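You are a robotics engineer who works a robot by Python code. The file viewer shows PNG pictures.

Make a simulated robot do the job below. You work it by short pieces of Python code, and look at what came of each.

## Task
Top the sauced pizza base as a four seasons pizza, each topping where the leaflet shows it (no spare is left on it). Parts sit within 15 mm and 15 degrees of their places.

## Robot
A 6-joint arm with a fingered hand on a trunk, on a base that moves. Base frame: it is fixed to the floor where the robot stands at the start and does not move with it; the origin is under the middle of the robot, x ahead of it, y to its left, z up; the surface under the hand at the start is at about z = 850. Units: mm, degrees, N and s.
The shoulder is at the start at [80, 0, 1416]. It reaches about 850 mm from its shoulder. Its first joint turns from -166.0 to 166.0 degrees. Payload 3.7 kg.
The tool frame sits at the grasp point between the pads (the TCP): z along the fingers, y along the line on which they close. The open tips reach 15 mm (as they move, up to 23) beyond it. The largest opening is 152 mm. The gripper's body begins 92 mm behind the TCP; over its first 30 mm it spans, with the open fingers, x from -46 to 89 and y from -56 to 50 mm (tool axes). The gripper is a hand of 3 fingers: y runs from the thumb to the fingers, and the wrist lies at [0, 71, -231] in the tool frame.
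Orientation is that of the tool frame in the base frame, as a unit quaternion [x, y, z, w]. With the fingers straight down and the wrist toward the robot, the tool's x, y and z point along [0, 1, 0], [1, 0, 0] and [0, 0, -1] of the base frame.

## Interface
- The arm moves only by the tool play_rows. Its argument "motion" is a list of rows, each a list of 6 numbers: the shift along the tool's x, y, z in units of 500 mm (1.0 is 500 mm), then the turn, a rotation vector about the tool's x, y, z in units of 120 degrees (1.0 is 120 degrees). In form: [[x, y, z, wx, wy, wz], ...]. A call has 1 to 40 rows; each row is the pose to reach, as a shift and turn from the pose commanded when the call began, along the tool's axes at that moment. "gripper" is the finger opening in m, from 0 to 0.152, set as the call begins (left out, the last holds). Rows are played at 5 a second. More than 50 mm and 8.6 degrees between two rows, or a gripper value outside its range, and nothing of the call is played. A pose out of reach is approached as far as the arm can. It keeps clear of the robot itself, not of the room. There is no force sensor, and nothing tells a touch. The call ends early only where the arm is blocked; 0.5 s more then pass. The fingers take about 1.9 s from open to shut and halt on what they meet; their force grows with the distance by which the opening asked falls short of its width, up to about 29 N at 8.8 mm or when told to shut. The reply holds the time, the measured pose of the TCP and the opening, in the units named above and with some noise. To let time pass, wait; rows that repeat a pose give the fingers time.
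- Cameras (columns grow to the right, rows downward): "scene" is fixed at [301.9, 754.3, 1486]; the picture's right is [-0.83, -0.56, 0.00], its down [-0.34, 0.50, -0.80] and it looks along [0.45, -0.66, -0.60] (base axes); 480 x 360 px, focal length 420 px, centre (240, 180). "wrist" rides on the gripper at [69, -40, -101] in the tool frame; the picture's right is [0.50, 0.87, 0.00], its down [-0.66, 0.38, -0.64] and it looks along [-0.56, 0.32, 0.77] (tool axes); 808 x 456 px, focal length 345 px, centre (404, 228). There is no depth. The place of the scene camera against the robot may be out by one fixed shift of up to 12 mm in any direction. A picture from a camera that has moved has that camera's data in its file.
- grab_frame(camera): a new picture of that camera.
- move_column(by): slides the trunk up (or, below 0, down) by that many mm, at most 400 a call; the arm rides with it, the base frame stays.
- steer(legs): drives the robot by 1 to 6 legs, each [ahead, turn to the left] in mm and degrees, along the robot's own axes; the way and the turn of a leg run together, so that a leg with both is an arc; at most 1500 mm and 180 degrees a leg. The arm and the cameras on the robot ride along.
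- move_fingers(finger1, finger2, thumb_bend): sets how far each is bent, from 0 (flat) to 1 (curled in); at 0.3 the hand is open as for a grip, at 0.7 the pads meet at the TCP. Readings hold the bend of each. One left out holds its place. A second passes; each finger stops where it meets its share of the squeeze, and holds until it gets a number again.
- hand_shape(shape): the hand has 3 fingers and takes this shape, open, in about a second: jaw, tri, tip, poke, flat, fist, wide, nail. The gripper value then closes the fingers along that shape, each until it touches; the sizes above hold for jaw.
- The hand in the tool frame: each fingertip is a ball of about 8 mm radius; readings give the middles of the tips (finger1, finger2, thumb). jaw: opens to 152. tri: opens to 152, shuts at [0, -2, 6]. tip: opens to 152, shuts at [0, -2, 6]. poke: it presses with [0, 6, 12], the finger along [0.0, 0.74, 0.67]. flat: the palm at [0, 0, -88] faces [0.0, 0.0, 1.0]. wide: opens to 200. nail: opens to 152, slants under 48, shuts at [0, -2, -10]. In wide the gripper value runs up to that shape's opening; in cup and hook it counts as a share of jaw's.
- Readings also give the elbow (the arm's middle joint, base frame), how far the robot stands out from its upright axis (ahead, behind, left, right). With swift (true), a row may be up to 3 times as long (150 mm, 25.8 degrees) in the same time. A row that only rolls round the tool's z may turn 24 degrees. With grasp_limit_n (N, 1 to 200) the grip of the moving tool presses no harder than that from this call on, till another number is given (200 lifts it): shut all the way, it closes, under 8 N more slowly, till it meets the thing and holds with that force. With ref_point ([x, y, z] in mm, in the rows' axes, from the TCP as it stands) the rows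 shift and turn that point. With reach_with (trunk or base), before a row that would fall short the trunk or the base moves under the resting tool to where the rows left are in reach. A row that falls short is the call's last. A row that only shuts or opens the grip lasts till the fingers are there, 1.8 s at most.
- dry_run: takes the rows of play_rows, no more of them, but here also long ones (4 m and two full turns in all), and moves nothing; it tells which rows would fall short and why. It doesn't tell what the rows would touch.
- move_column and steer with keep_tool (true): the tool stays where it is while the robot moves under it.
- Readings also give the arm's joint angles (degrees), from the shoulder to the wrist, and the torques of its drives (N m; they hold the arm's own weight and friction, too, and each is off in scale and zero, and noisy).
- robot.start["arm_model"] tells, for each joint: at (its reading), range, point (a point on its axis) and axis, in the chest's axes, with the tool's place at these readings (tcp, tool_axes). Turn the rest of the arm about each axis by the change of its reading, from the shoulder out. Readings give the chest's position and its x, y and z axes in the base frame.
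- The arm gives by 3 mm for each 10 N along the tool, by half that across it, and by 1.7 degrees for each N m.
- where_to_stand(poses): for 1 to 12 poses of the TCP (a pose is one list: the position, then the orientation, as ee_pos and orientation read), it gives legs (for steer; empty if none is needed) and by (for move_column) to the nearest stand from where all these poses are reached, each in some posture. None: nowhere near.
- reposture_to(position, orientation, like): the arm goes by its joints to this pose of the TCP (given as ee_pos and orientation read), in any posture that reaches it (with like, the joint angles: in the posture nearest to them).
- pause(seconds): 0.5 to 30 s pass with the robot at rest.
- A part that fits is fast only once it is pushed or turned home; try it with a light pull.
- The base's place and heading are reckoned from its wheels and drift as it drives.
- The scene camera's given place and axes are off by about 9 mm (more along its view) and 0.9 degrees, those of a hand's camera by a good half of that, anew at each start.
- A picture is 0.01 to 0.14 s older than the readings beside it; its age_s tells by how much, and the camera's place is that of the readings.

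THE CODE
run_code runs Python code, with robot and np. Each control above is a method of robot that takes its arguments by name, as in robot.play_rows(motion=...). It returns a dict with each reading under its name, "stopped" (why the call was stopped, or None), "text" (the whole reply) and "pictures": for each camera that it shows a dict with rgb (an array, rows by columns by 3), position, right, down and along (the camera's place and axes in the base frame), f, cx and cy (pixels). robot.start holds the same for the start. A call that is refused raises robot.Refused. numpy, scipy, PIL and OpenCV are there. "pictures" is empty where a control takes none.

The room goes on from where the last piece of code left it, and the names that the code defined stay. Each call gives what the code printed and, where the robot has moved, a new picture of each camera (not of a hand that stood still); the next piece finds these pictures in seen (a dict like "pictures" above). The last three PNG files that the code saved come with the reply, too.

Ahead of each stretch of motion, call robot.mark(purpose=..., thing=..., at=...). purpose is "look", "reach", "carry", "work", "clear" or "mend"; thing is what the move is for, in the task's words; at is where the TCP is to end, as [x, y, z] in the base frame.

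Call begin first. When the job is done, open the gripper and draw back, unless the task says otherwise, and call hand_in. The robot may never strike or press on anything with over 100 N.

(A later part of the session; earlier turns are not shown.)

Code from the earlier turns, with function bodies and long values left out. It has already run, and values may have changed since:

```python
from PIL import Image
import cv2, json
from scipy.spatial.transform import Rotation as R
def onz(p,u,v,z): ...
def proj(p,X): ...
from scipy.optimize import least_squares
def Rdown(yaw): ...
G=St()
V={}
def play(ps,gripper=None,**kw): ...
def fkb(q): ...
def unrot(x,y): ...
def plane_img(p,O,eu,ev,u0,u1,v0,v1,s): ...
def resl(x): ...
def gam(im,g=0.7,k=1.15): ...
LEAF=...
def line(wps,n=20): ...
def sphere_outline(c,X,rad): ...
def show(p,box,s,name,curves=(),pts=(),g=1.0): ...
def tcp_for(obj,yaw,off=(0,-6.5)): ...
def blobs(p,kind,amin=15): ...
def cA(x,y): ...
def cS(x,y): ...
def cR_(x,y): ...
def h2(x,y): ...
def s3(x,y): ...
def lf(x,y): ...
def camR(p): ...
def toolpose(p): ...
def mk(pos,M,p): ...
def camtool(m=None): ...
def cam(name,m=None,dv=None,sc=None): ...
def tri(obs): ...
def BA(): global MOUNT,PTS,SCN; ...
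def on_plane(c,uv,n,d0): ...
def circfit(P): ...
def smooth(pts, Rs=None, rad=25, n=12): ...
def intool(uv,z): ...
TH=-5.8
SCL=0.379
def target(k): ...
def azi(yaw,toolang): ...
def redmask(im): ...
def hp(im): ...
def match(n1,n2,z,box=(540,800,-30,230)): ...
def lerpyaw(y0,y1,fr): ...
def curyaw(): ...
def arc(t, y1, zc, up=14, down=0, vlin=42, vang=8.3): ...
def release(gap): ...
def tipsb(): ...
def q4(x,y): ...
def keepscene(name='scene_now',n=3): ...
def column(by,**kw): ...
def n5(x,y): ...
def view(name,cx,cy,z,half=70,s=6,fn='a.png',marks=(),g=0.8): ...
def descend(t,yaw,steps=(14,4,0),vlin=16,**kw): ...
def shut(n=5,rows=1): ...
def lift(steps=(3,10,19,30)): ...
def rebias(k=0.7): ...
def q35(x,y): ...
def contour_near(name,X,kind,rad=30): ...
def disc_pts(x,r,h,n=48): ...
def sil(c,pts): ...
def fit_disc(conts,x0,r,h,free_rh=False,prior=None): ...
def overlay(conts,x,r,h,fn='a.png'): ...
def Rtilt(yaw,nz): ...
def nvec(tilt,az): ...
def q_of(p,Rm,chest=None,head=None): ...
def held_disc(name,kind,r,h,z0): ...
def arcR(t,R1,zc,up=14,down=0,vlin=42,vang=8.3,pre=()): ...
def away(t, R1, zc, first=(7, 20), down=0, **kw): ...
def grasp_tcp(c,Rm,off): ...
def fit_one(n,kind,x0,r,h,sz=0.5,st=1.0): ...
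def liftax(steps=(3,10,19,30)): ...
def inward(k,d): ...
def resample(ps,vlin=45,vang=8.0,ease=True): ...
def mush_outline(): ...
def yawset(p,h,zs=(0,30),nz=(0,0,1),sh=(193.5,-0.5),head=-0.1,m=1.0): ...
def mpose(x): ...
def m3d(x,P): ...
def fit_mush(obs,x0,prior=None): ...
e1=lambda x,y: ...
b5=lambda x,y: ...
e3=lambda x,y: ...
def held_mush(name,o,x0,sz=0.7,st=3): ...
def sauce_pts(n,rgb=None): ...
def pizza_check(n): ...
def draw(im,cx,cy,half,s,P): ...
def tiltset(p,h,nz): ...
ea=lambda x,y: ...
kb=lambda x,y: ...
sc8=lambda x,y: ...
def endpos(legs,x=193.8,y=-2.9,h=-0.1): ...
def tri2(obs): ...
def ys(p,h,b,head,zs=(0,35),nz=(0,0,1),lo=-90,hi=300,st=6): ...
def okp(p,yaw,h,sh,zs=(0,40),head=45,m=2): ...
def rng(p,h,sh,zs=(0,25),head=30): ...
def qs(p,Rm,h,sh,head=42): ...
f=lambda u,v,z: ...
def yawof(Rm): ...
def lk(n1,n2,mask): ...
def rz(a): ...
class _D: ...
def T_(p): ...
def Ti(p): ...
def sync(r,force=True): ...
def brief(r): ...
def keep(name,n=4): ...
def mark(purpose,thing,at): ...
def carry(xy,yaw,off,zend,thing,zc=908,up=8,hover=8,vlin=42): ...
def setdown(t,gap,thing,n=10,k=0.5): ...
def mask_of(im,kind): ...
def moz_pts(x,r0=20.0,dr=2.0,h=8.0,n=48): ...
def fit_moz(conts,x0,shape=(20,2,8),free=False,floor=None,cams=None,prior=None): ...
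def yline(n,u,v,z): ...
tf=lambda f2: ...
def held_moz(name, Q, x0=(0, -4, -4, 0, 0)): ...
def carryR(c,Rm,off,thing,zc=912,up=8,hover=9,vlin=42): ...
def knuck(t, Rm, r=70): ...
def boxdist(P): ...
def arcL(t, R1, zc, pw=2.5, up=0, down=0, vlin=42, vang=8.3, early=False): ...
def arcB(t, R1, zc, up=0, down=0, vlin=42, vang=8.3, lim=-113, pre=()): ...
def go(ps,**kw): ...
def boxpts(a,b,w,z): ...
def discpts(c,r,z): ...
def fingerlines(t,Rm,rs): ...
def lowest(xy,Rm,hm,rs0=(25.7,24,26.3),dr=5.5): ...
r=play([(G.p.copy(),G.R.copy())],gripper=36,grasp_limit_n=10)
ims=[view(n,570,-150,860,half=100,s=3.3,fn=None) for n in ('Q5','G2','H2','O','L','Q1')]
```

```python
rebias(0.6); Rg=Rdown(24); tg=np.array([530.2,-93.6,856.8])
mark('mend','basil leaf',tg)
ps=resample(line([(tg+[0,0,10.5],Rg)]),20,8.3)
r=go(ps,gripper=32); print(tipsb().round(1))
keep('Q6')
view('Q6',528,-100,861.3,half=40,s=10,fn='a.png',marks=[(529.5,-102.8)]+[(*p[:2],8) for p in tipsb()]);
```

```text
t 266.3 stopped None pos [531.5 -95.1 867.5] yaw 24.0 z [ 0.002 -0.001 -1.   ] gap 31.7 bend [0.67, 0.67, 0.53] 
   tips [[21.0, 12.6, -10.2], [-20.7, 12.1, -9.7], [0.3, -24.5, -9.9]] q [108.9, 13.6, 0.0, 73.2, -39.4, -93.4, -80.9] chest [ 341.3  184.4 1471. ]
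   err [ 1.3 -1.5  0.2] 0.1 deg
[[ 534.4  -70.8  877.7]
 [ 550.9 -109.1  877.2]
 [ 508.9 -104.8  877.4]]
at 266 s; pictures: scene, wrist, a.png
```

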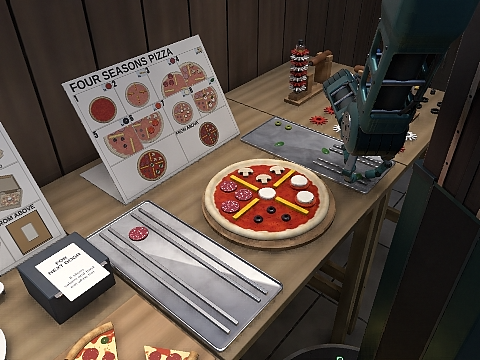

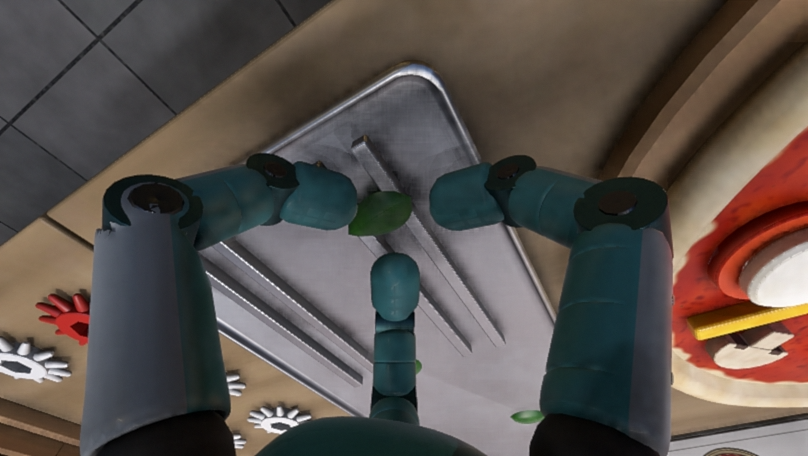

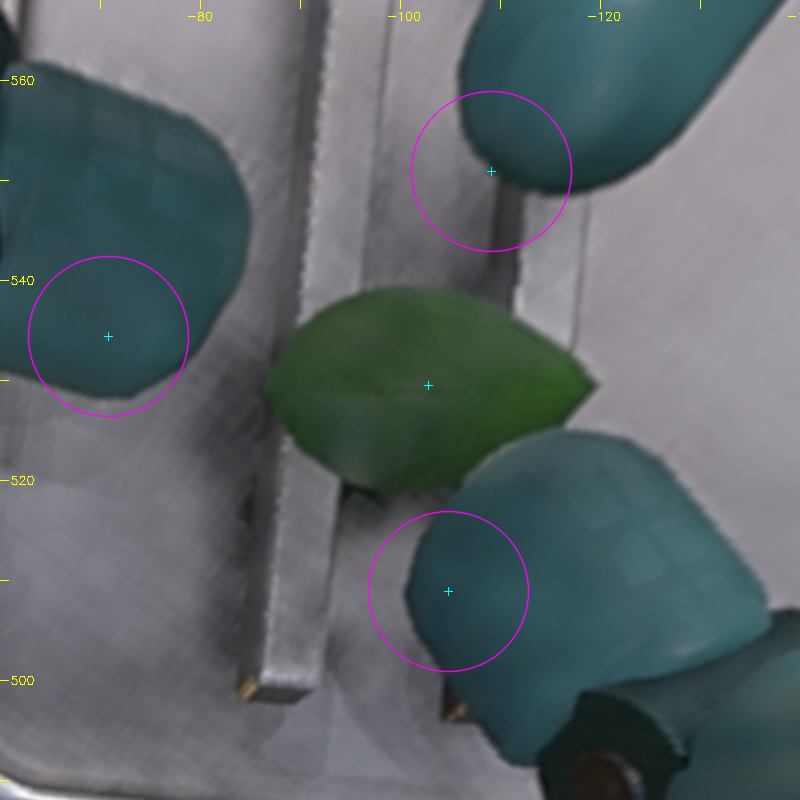

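```python
rebias(0.7); tg=np.array([530.2,-93.2,856.6])
r=go([(tg+[0,0,5],Rg),(tg+[0,0,1.5],Rg),(tg,Rg)]); print(tipsb().round(1),r['joint torques'])
keep('Q7'); show(V['Q7'],(290,140,500,310),6,'a.png',g=0.7)
```

```text
t 267.2 stopped None pos [528.5 -93.1 857.9] yaw 24.1 z [ 0.003 -0.002 -1.   ] gap 32.2 bend [0.67, 0.67, 0.53] 
   tips [[21.0, 12.6, -10.2], [-20.7, 12.1, -9.7], [0.9, -24.1, -11.0]] q [108.9, 13.7, 0.0, 70.9, -39.5, -91.5, -79.5] chest [ 341.1  184.8 1471.1]
   err [-1.7  0.1  1.3] 0.3 deg
[[ 531.4  -68.8  868.1]
 [ 548.  -107.1  867.7]
 [ 506.1 -102.1  868.8]] [-1.14, 6.07, 0.08, 3.0, -0.25, 0.2, 0.33]
at 267 s; pictures: scene, wrist, a.png
```

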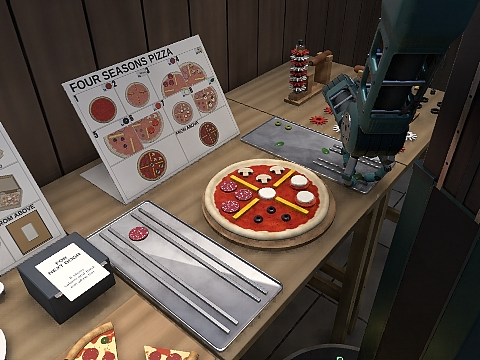

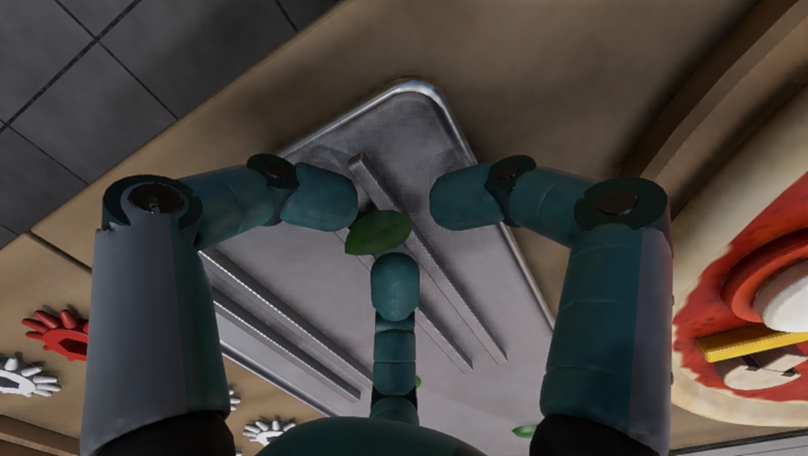

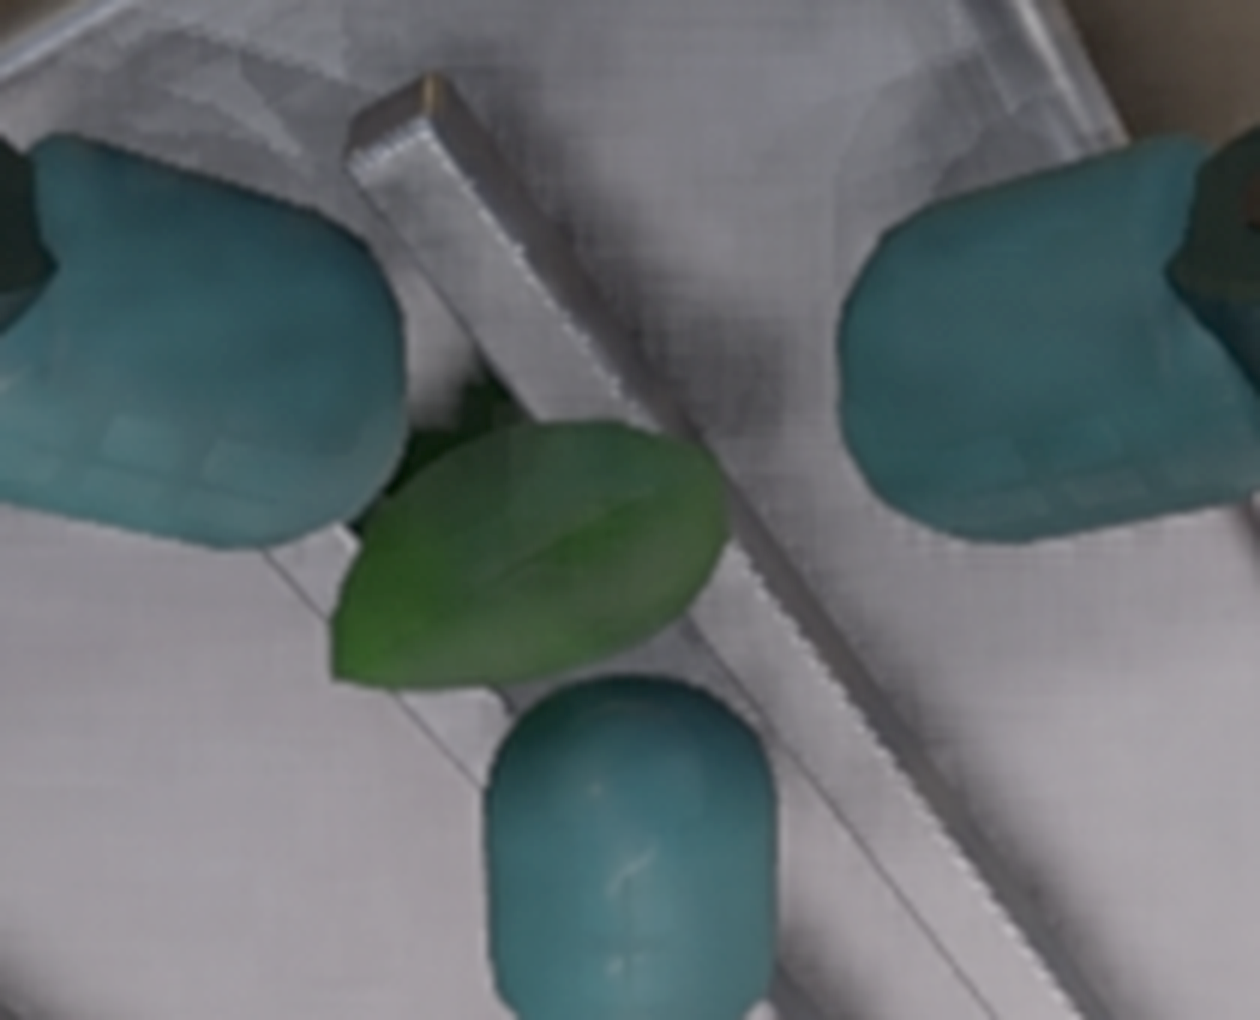

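```python
G.p=G.p+[1.0,0.3,0]
r=shut(5); print(tipsb().round(1),r['joint torques'])
keep('Q8'); show(V['Q8'],(290,140,500,310),6,'a.png',g=0.7)
```

```text
t 267.9 stopped None pos [528.8 -93.7 857.8] yaw 24.1 z [ 0.002 -0.004 -1.   ] gap 19.3 bend [0.71, 0.7, 0.57] 
   tips [[14.7, 8.7, -9.1], [-16.2, 9.1, -9.0], [0.4, -19.3, -9.3]] q [108.9, 13.7, 0.0, 70.7, -39.4, -91.4, -79.4] chest [ 341.3  184.4 1471.1]
   err [-2.4 -0.8  1.2] 0.3 deg
[[ 530.7  -76.7  866.8]
 [ 543.7 -104.8  866.9]
 [ 511.  -101.2  867.1]] [-0.69, 4.88, -0.28, 3.2, -0.15, -0.32, 0.04]
at 268 s; pictures: scene, wrist, a.png
```

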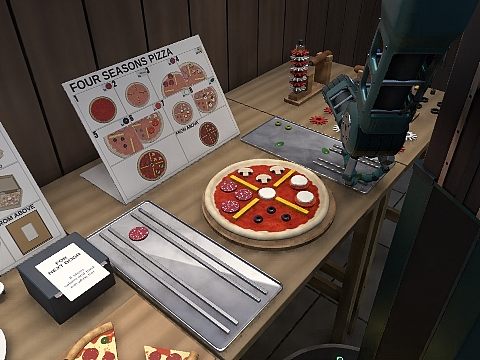

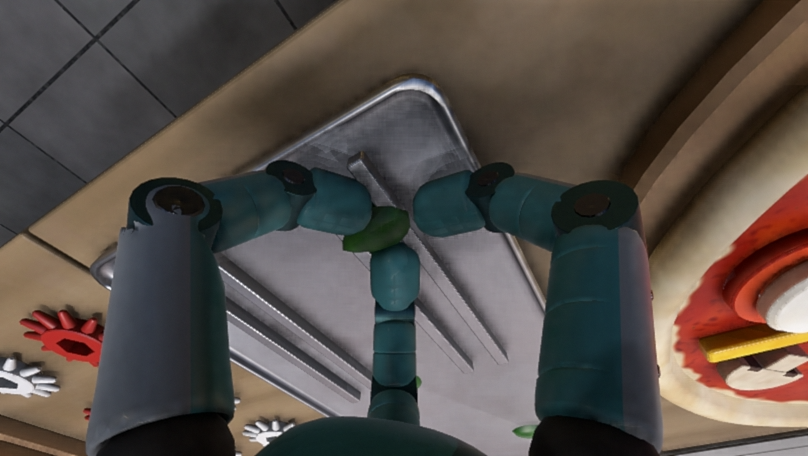

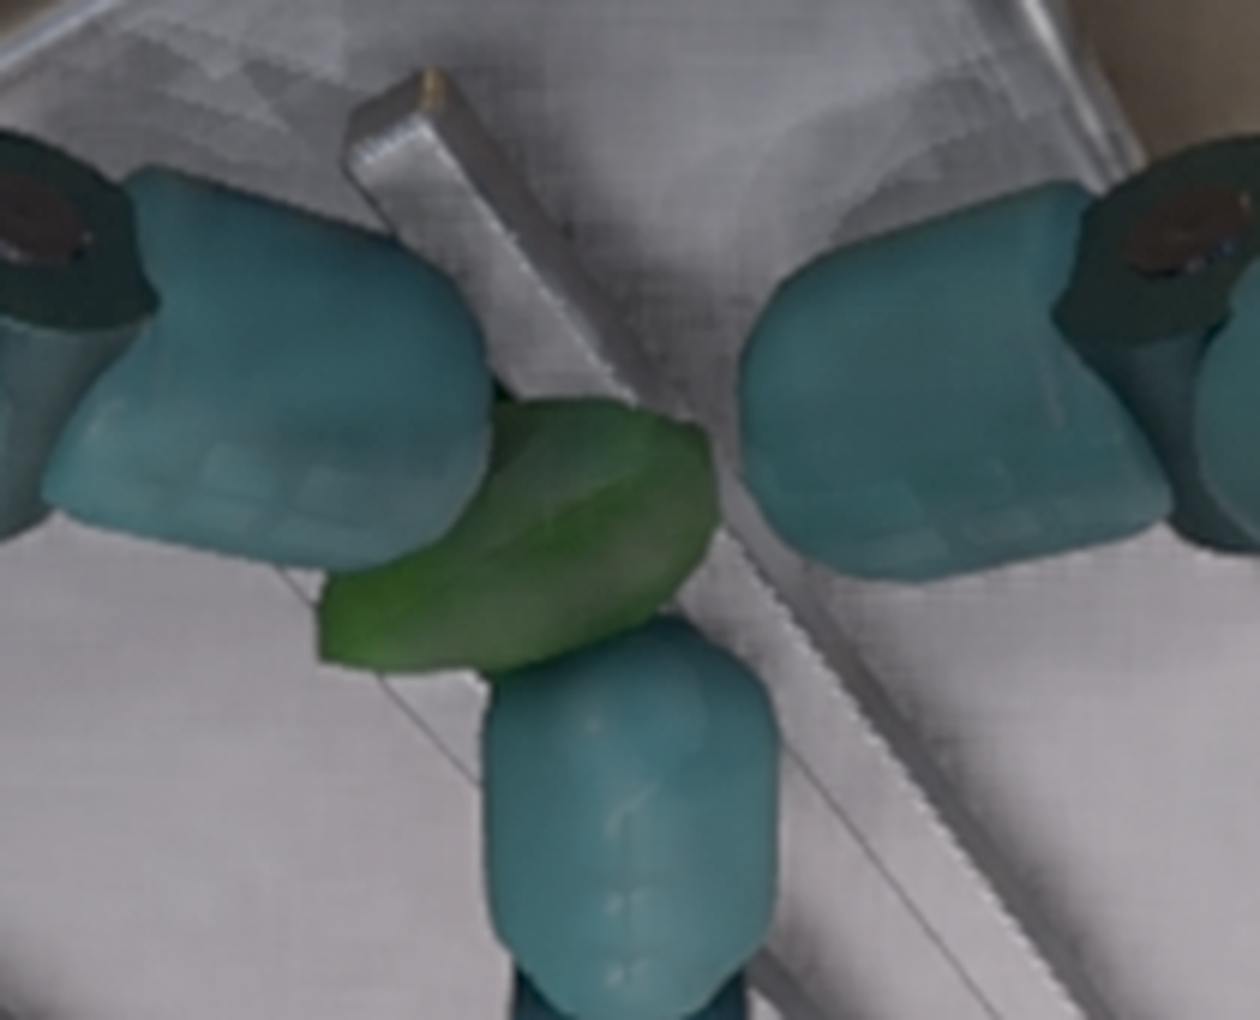

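```python
mark('carry','basil leaf',[*target('t2'),886])
r=lift((3,8,15,22))
keep('Q9'); show(V['Q9'],(290,140,500,310),6,'a.png',g=0.7)
```

```text
t 269.1 stopped None pos [527.6 -92.7 878.6] yaw 24.1 z [ 0.003 -0.002 -1.   ] gap 13.8 bend [0.74, 0.72, 0.57] 
   tips [[9.3, 4.7, -10.5], [-13.0, 8.0, -10.7], [-0.2, -16.3, -11.2]] q [109.0, 12.7, 0.0, 77.0, -39.6, -95.5, -82.8] chest [ 341.2  184.6 1471. ]
   err [-3.6  0.2  0. ] 0.3 deg
at 269 s; pictures: scene, wrist, a.png
```

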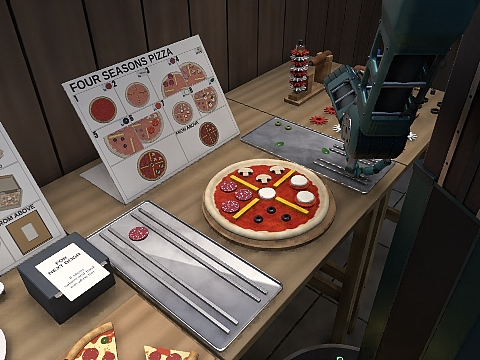

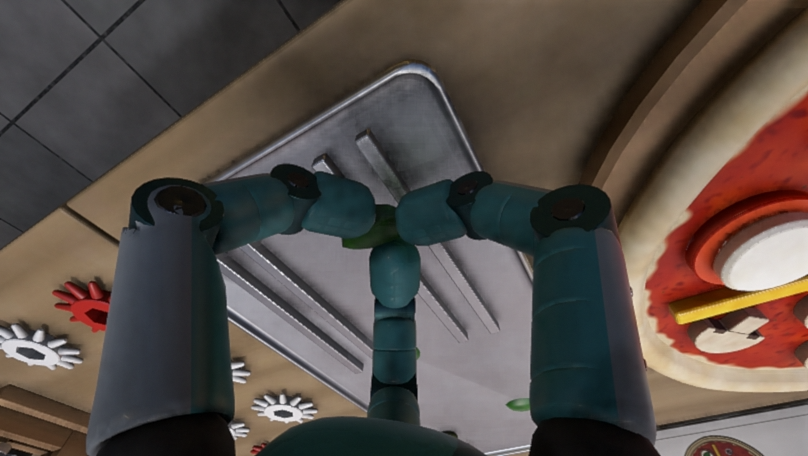

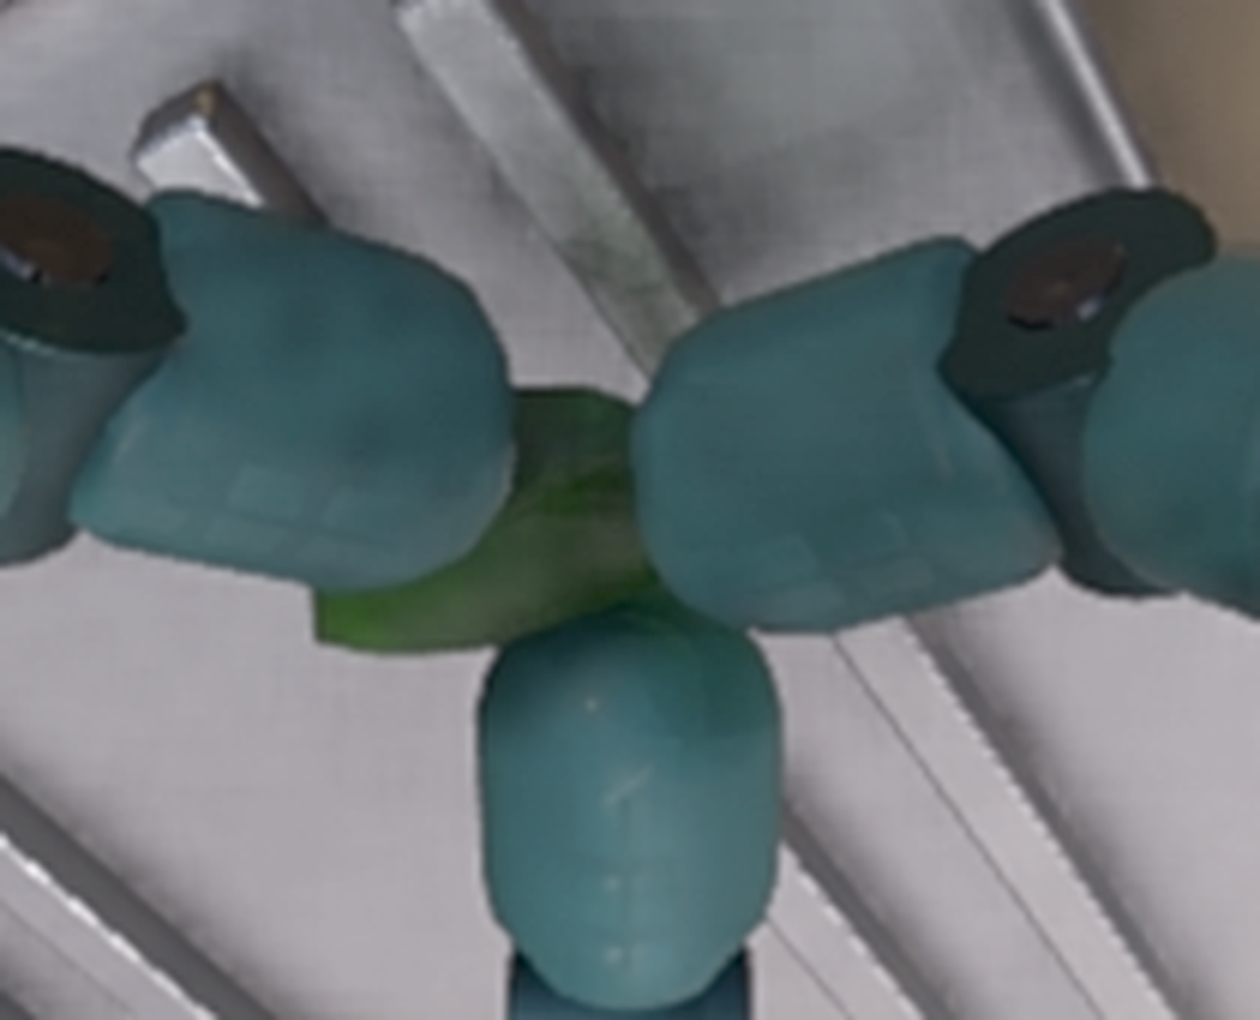

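```python
# leaf outline model from the top view Q1 (long axis +x toward the pointed tip, origin mid length)
Cq=contour_near('Q1',[527,-102,861.5],'green'); Xq=np.array([onz(cam('Q1'),u,v,861.5)[:2] for u,v in Cq])
print(Xq.min(0).round(1),Xq.max(0).round(1))
s_=np.linspace(-1,1,41); 
LL=32.6; prof_x=np.array([-16.3,-14.5,-12,-9,-6,-2.5,1,4,7,10,13,16.3]); prof_w=np.array([0,3.0,6.4,8.7,9.8,10.2,9.7,8.8,7.4,5.4,3.0,0])
LEAFM=np.vstack([np.c_[prof_x,prof_w],np.c_[prof_x[::-1],-prof_w[::-1]]])
def leaf_pts(x,up=1):
    # x: cx,cy,cz,azimuth of tip, pitch, roll
    Rl=R.from_euler('ZYX',[x[3],x[4],x[5]],degrees=True).as_matrix()
    P=np.vstack([np.c_[LEAFM,np.zeros(len(LEAFM))],np.c_[LEAFM*0.6,np.full(len(LEAFM),1.8)],np.c_[LEAFM*0.6,np.full(len(LEAFM),-1.8)]])
    return np.array(x[:3])+P@Rl.T
def fit_leaf(c,Q,x0,zs=0.7,ts=3,tip=None):
    def f(x):
        P=leaf_pts(x); _,E=sil(c,P); o=[(Q@E[:,:2].T+E[:,2]).max(1)*np.sqrt(20/len(Q)),[(x[2]-x0[2])/zs,x[4]/ts,x[5]/ts]]
        if tip is not None: o.append((proj(c,P[11])-tip)*1.5)
        return np.concatenate(o)
    s=least_squares(f,list(x0),loss='soft_l1',f_scale=0.5); return s.x,np.std(s.fun)
xl,e_=fit_leaf(cam('Q1'),Cq,[527,-102,861.5,-90,0,0]); print(xl.round(1),e_)
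ct=camtool()
Q8p=np.array([(320,660),(318,610),(330,572),(495,402),(560,397),(630,402),(700,425),(718,470),(715,520),(690,575),(650,615),(580,650),(480,672),(400,675)])/6+[290,140]
Q9p=np.array([(315,637),(312,592),(515,392),(580,388),(630,400),(500,648),(430,655),(370,652)])/6+[290,140]
h8,e_=fit_leaf(ct,Q8p,[-7,-4,-4,-150,0,0],tip=Q8p[0]); print(h8.round(1),e_)
h9,e_=fit_leaf(ct,Q9p,[-7,-4,-2,-150,0,0],zs=1.5,ts=6,tip=Q9p[0]); print(h9.round(1),e_)
show(V['Q8'],(290,140,500,310),6,'a.png',g=0.7,curves=[sil(ct,leaf_pts(h8))[0]])
show(V['Q9'],(290,140,500,310),6,'b.png',g=0.7,curves=[sil(ct,leaf_pts(h9))[0]])
```

```text
[ 517.8 -118.4] [537.7 -86.6]
[ 527.8 -102.6  861.5  -89.5    1.8   -2.3] 0.23917271888238217
[  -6.7   -5.2   -4.2 -154.3    3.2    1.3] 0.6531781256427883
[  -7.6   -5.3   -2.1 -152.4    1.4    1.3] 0.8706518619223566
at 269 s; pictures: a.png, b.png
```

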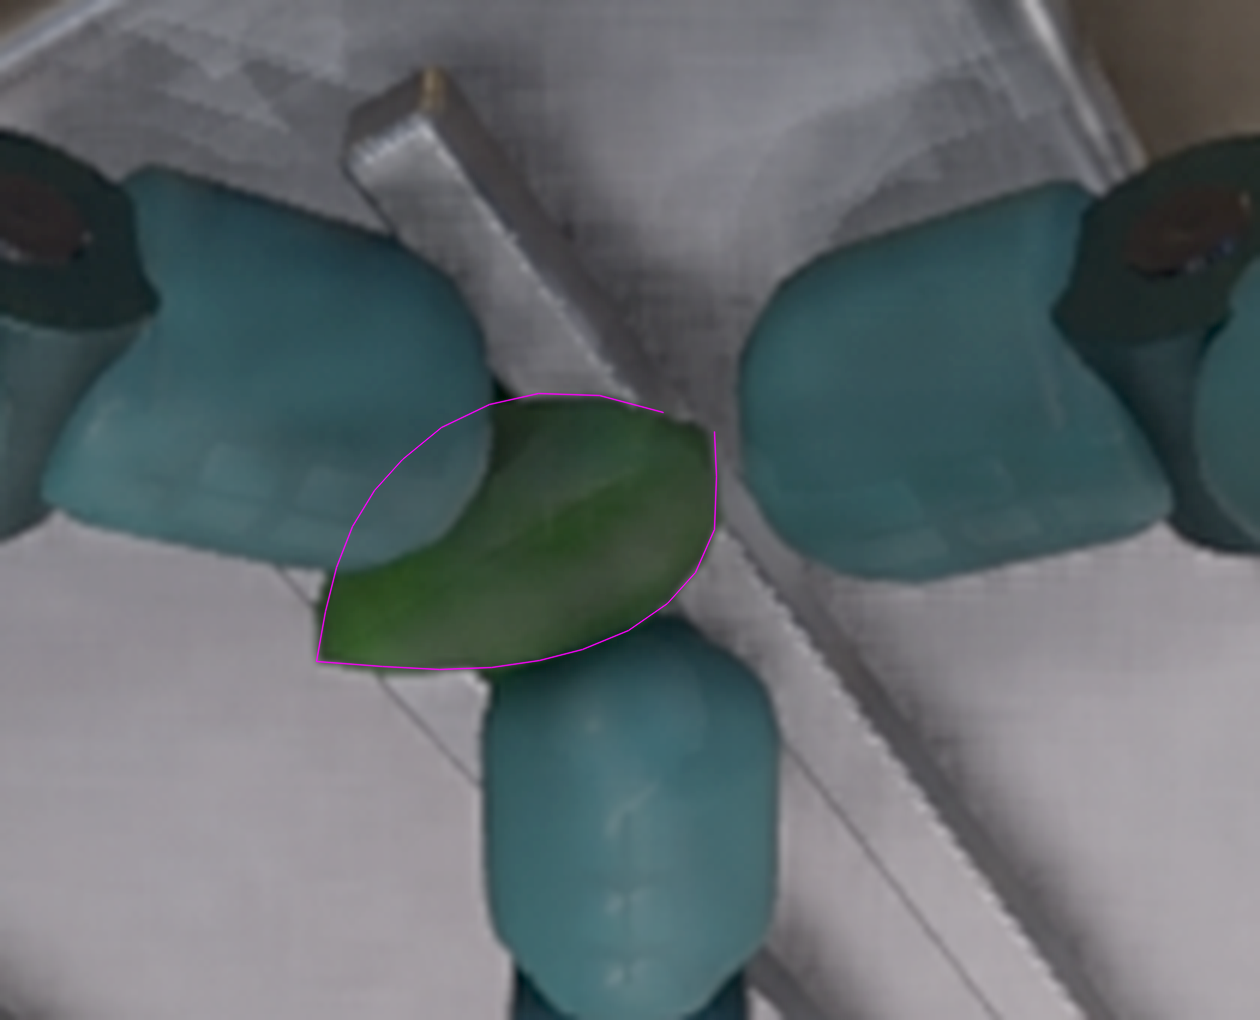

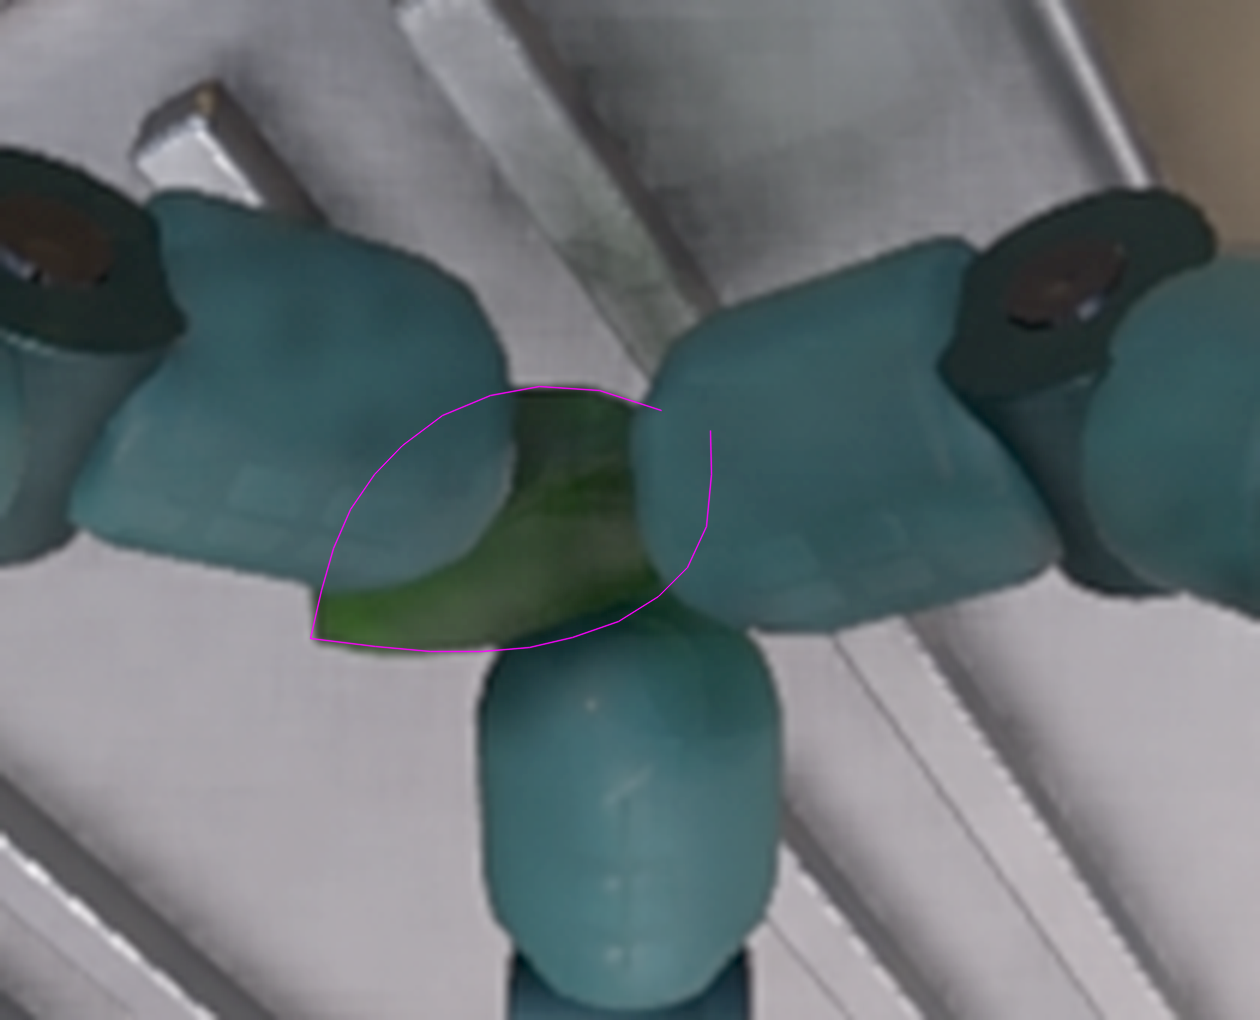

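```python
Image.open('above.png').save('a.png'); Image.open('panels.png').save('b.png')
print(Image.open('above.png').size)
```

```text
(1045, 1045)
at 269 s; pictures: a.png, b.png
```

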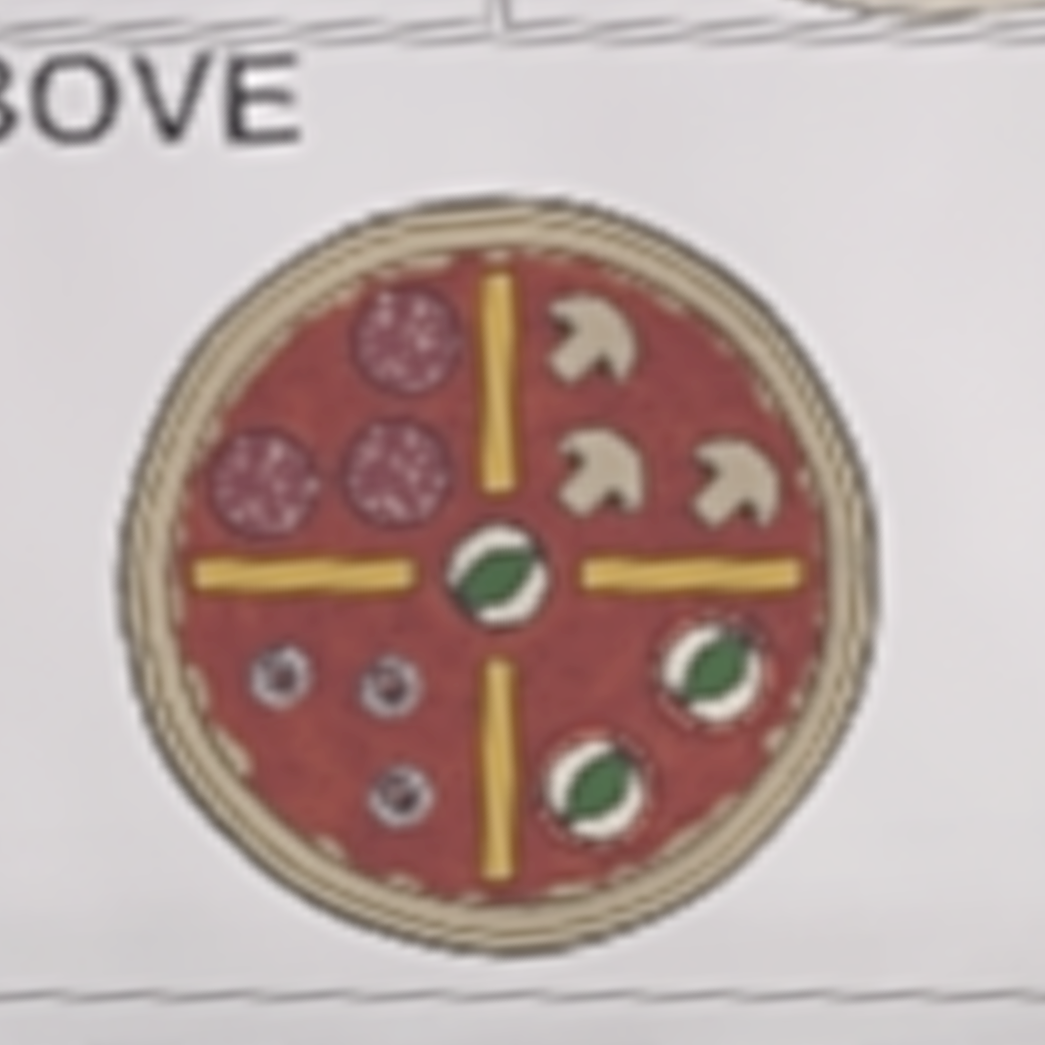

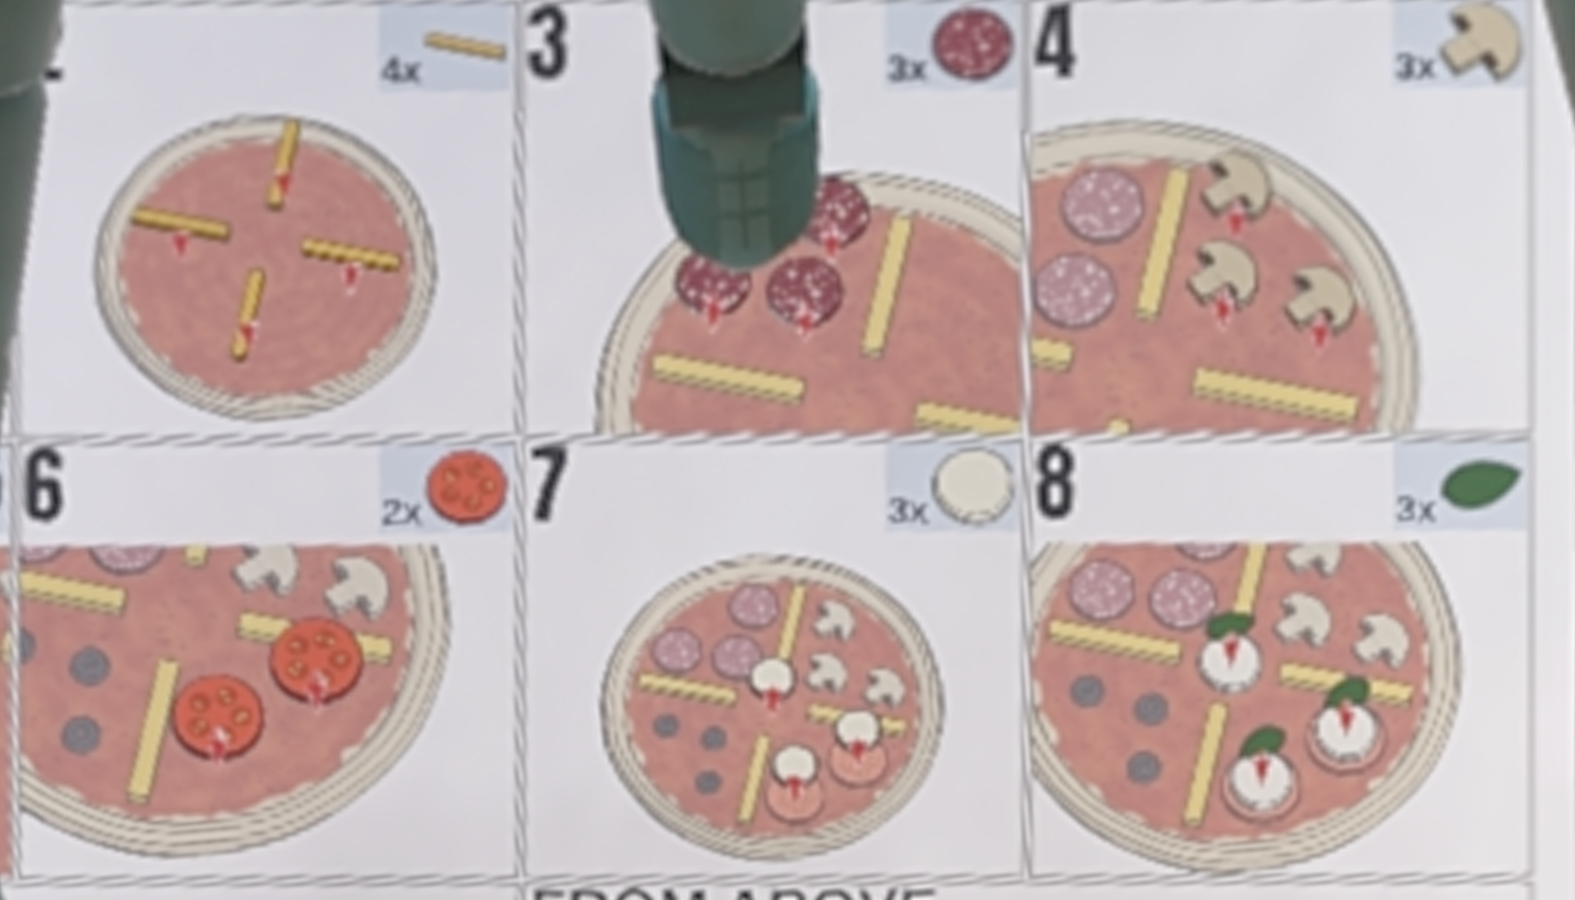

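```python
A_=np.array(Image.open('above.png').convert('RGB')).astype(float)
Gn=A_[...,1]-A_[...,0]   # green minus red
tiles=[]
for k in ('c','t1','t2'):
    u0,v0=LEAF[k]; sub=A_[v0-70:v0+70,u0-70:u0+70]
    w=np.clip((sub[...,1]-sub[...,0]-4)/18,0,1); yy,xx=np.mgrid[-70:70,-70:70]
    m=w.sum(); cx_,cy_=(w*xx).sum()/m,(w*yy).sum()/m; X=np.stack([xx-cx_,-(yy-cy_)],-1)
    C=np.einsum('ij,ijk,ijl->kl',w,X,X)/m; ev,E=np.linalg.eigh(C); a=E[:,1]*np.sign(E[0,1])
    sk=(w*(X@a)**3).sum()/m/ev[1]**1.5
    print(k,'centroid',round(cx_,1),round(-cy_,1),'angle',np.degrees(np.arctan2(a[1],a[0])).round(1),'axes mm',(4*np.sqrt(ev)*SCL).round(1),'skew',sk.round(3))
    tiles.append(cv2.resize(sub.astype(np.uint8),None,fx=3.5,fy=3.5,interpolation=cv2.INTER_CUBIC))
Image.fromarray(np.hstack(tiles)).save('a.png')
raw=V['leaf1']['rgb']
Image.fromarray(gam(raw[35:145,290:400][::-1,::-1].copy(),0.6,1.0)).resize((1100,1100),Image.LANCZOS).save('b.png')
Image.fromarray(gam(raw[155:260,205:340][::-1,::-1].copy(),0.6,1.0)).resize((1350,1050),Image.LANCZOS).save('c.png')
```

```text
c centroid -2.0 -1.9 angle 32.2 axes mm [15.2 25. ] skew 0.048
t1 centroid 2.7 1.4 angle 45.7 axes mm [15.6 24.1] skew -0.049
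t2 centroid 3.0 2.4 angle 46.7 axes mm [15.7 24.5] skew -0.061
at 269 s; pictures: a.png, b.png, c.png
```

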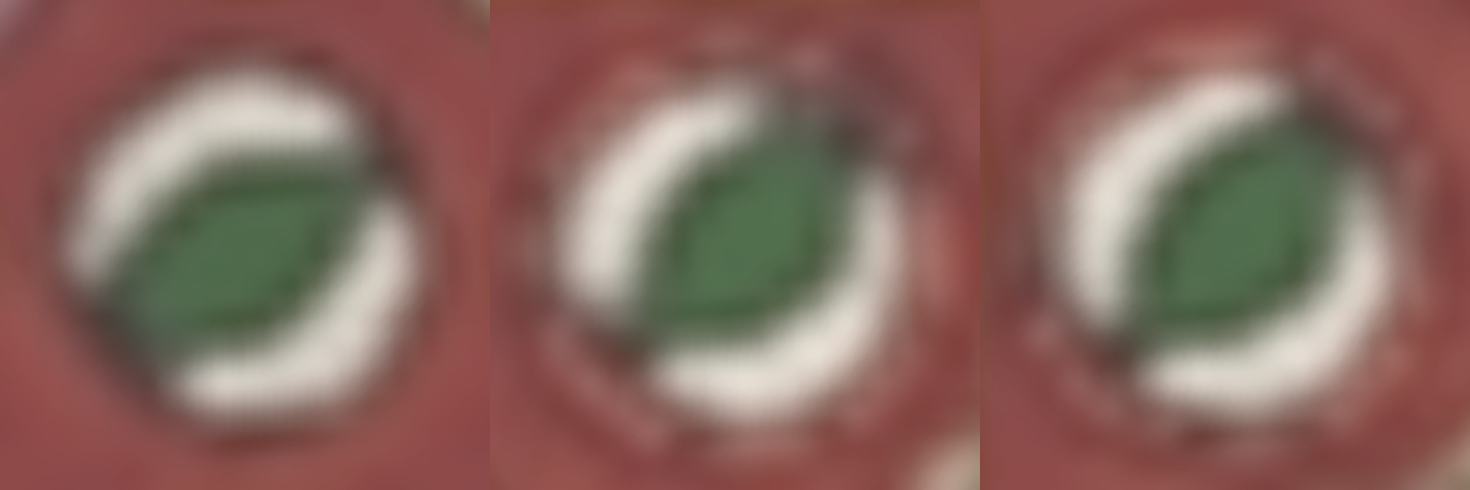

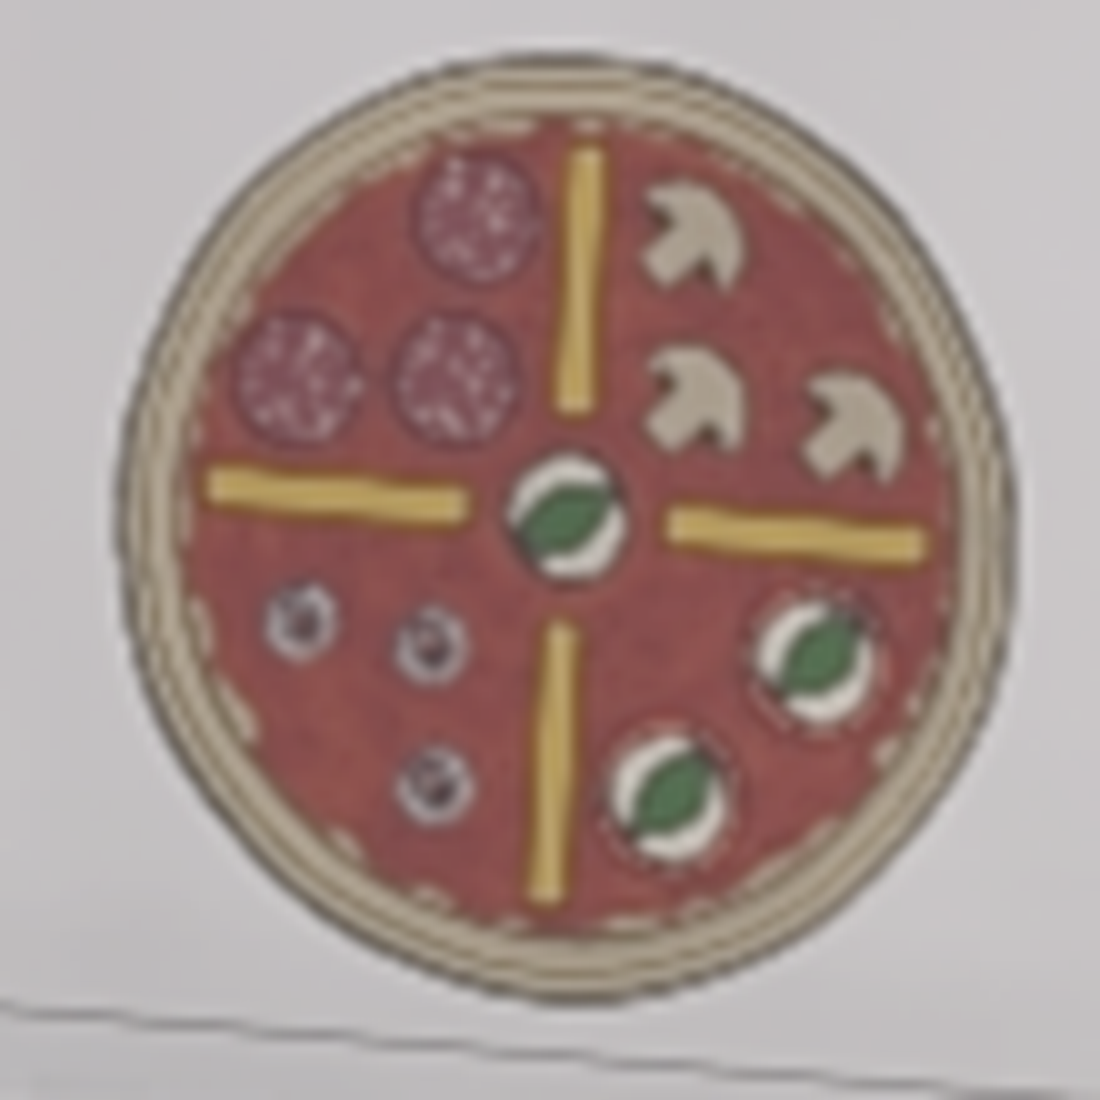

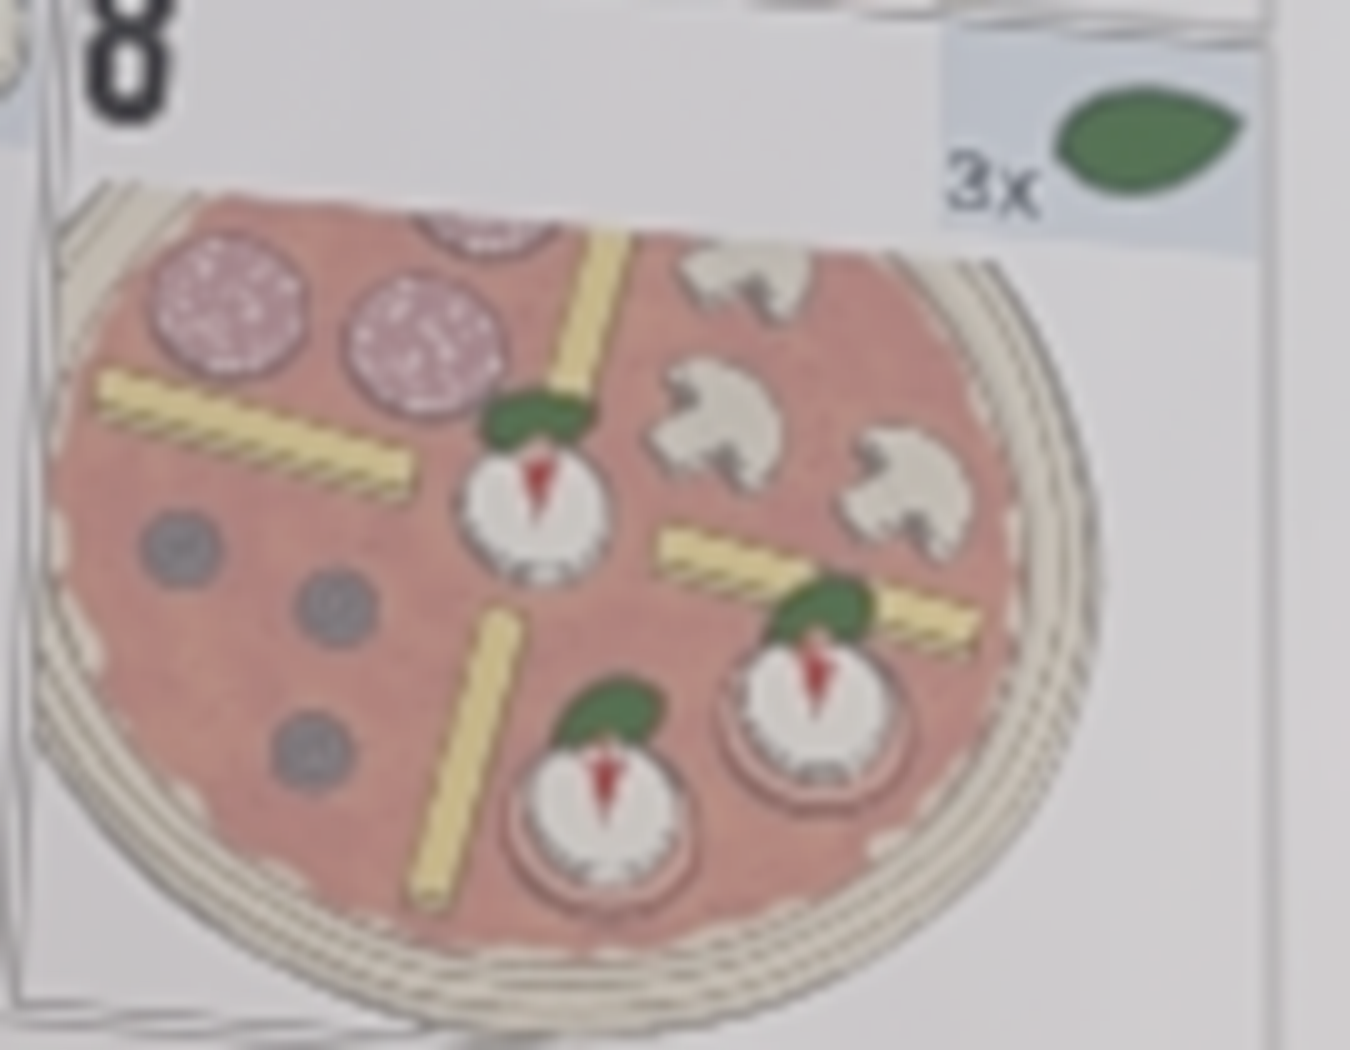

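```python
from scipy.ndimage import gaussian_filter
def render_leaf(p,size=70):
    # p: disc x,y ; leaf x,y ; angle ; blur ; disc r
    yy,xx=np.mgrid[-size:size,-size:size]; X=xx*SCL; Y=-yy*SCL
    disc=np.clip((p[6]-np.hypot(X-p[0],Y-p[1]))/0.5+0.5,0,1)
    a=np.radians(p[4]); u=(X-p[2])*np.cos(a)+(Y-p[3])*np.sin(a); v=-(X-p[2])*np.sin(a)+(Y-p[3])*np.cos(a)
    w=np.interp(u,np.r_[-18,prof_x,18],np.r_[-2,prof_w,-2]); leaf=np.clip((w+p[7]-np.abs(v))/0.5+0.5,0,1)
    return gaussian_filter(disc*(1-leaf),p[5]/SCL),gaussian_filter(leaf,p[5]/SCL)
for k in ('c','t1','t2'):
    u0,v0=LEAF[k]; sub=A_[v0-70:v0+70,u0-70:u0+70]
    yy,xx=np.mgrid[-70:70,-70:70]; msk=np.hypot(xx,yy)*SCL<22
    for a0 in (40,220):
        def f_(p):
            p=np.r_[p[0],p[1],p[0],p[1],p[2:]]   # leaf centred on its disc
            Wt,Lf=render_leaf(p); B=np.stack([np.ones(msk.sum()),Wt[msk],Lf[msk]],1); Y_=sub[msk]
            return (B@np.linalg.lstsq(B,Y_,rcond=None)[0]-Y_).ravel()
        s=least_squares(f_,[0,0,a0,1.5,19,0.3],x_scale=[1,1,5,0.3,1,0.5],diff_step=None); print(k,a0,s.x.round(1),'rms',np.sqrt(np.mean(s.fun**2)).round(2))
```

```text
c 40 [ 0.2 -0.1 32.1  2.6 16.5  2.2] rms 11.27
c 220 [  0.   -0.2 212.3   2.5  17.1   1.8] rms 21.05
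t1 40 [ 0.2 -0.2 45.8  2.6 16.8  1.6] rms 22.79
t1 220 [  0.   -0.3 223.5   2.7  16.2   2.2] rms 11.56
t2 40 [ 0.5  0.6 46.   2.5 17.1  1.7] rms 21.25
t2 220 [  0.3   0.3 224.3   2.5  16.4   2. ] rms 12.26
at 269 s; pictures: none, as the robot has not moved
```

```python
AZC=TH-90+31; AZT=TH-90+224.5; print(AZC,AZT,G.chest,G.r['trunk travel left (down, up)'])
def q6(p,Rm,ch=None):
    q=q_of(np.array(p,float),Rm,ch); return None if q is None else (int(q[4]),int(q[5]))
for nm,p in (('here',(528,-93,880)),('far',(560,-120,880)),('t1',(630,26,888)),('t1+',(630,26,902)),('t2',(590,74,888)),('t2+',(590,74,902)),('mid',(590,-40,897))):
    print(nm,[(y_,q6(p,Rdown(y_))) for y_ in (0,-20,-40,-60,-80,-100,-114,-130,-142)])
```

```text
-64.8 128.7 [ 341.22858986  184.55039194 1471.        ] [-832.0, 8.0]
here [(0, (-108, -63)), (-20, (-115, -46)), (-40, (-120, -27)), (-60, (-122, -8)), (-80, (-122, 12)), (-100, (-119, 31)), (-114, (-115, 44)), (-130, (-110, 58)), (-142, (-105, 68))]
far [(0, (-104, -59)), (-20, (-109, -41)), (-40, (-112, -22)), (-60, (-112, -5)), (-80, (-112, 13)), (-100, (-111, 31)), (-114, (-109, 44)), (-130, (-104, 58)), (-142, (-99, 69))]
t1 [(0, (-122, -43)), (-20, (-127, -24)), (-40, (-129, -3)), (-60, (-128, 18)), (-80, (-124, 38)), (-100, (-117, 57)), (-114, (-111, 68)), (-130, (-102, 81)), (-142, (-95, 90))]
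t1+ [(0, (-125, -45)), (-20, (-131, -25)), (-40, (-133, -3)), (-60, (-131, 19)), (-80, (-127, 40)), (-100, (-120, 58)), (-114, (-113, 70)), (-130, (-105, 83)), (-142, (-98, 92))]
t2 [(0, (-127, -42)), (-20, (-132, -23)), (-40, (-134, -1)), (-60, (-132, 21)), (-80, (-127, 40)), (-100, (-120, 58)), (-114, (-113, 69)), (-130, (-104, 81)), (-142, (-97, 90))]
t2+ [(0, (-130, -44)), (-20, (-135, -24)), (-40, (-137, -1)), (-60, (-135, 22)), (-80, (-130, 42)), (-100, (-122, 60)), (-114, (-116, 71)), (-130, (-107, 83)), (-142, (-99, 92))]
mid [(0, (-118, -55)), (-20, (-124, -36)), (-40, (-128, -16)), (-60, (-129, 5)), (-80, (-127, 26)), (-100, (-121, 46)), (-114, (-116, 58)), (-130, (-109, 72)), (-142, (-103, 82))]
at 269 s; pictures: none, as the robot has not moved
```

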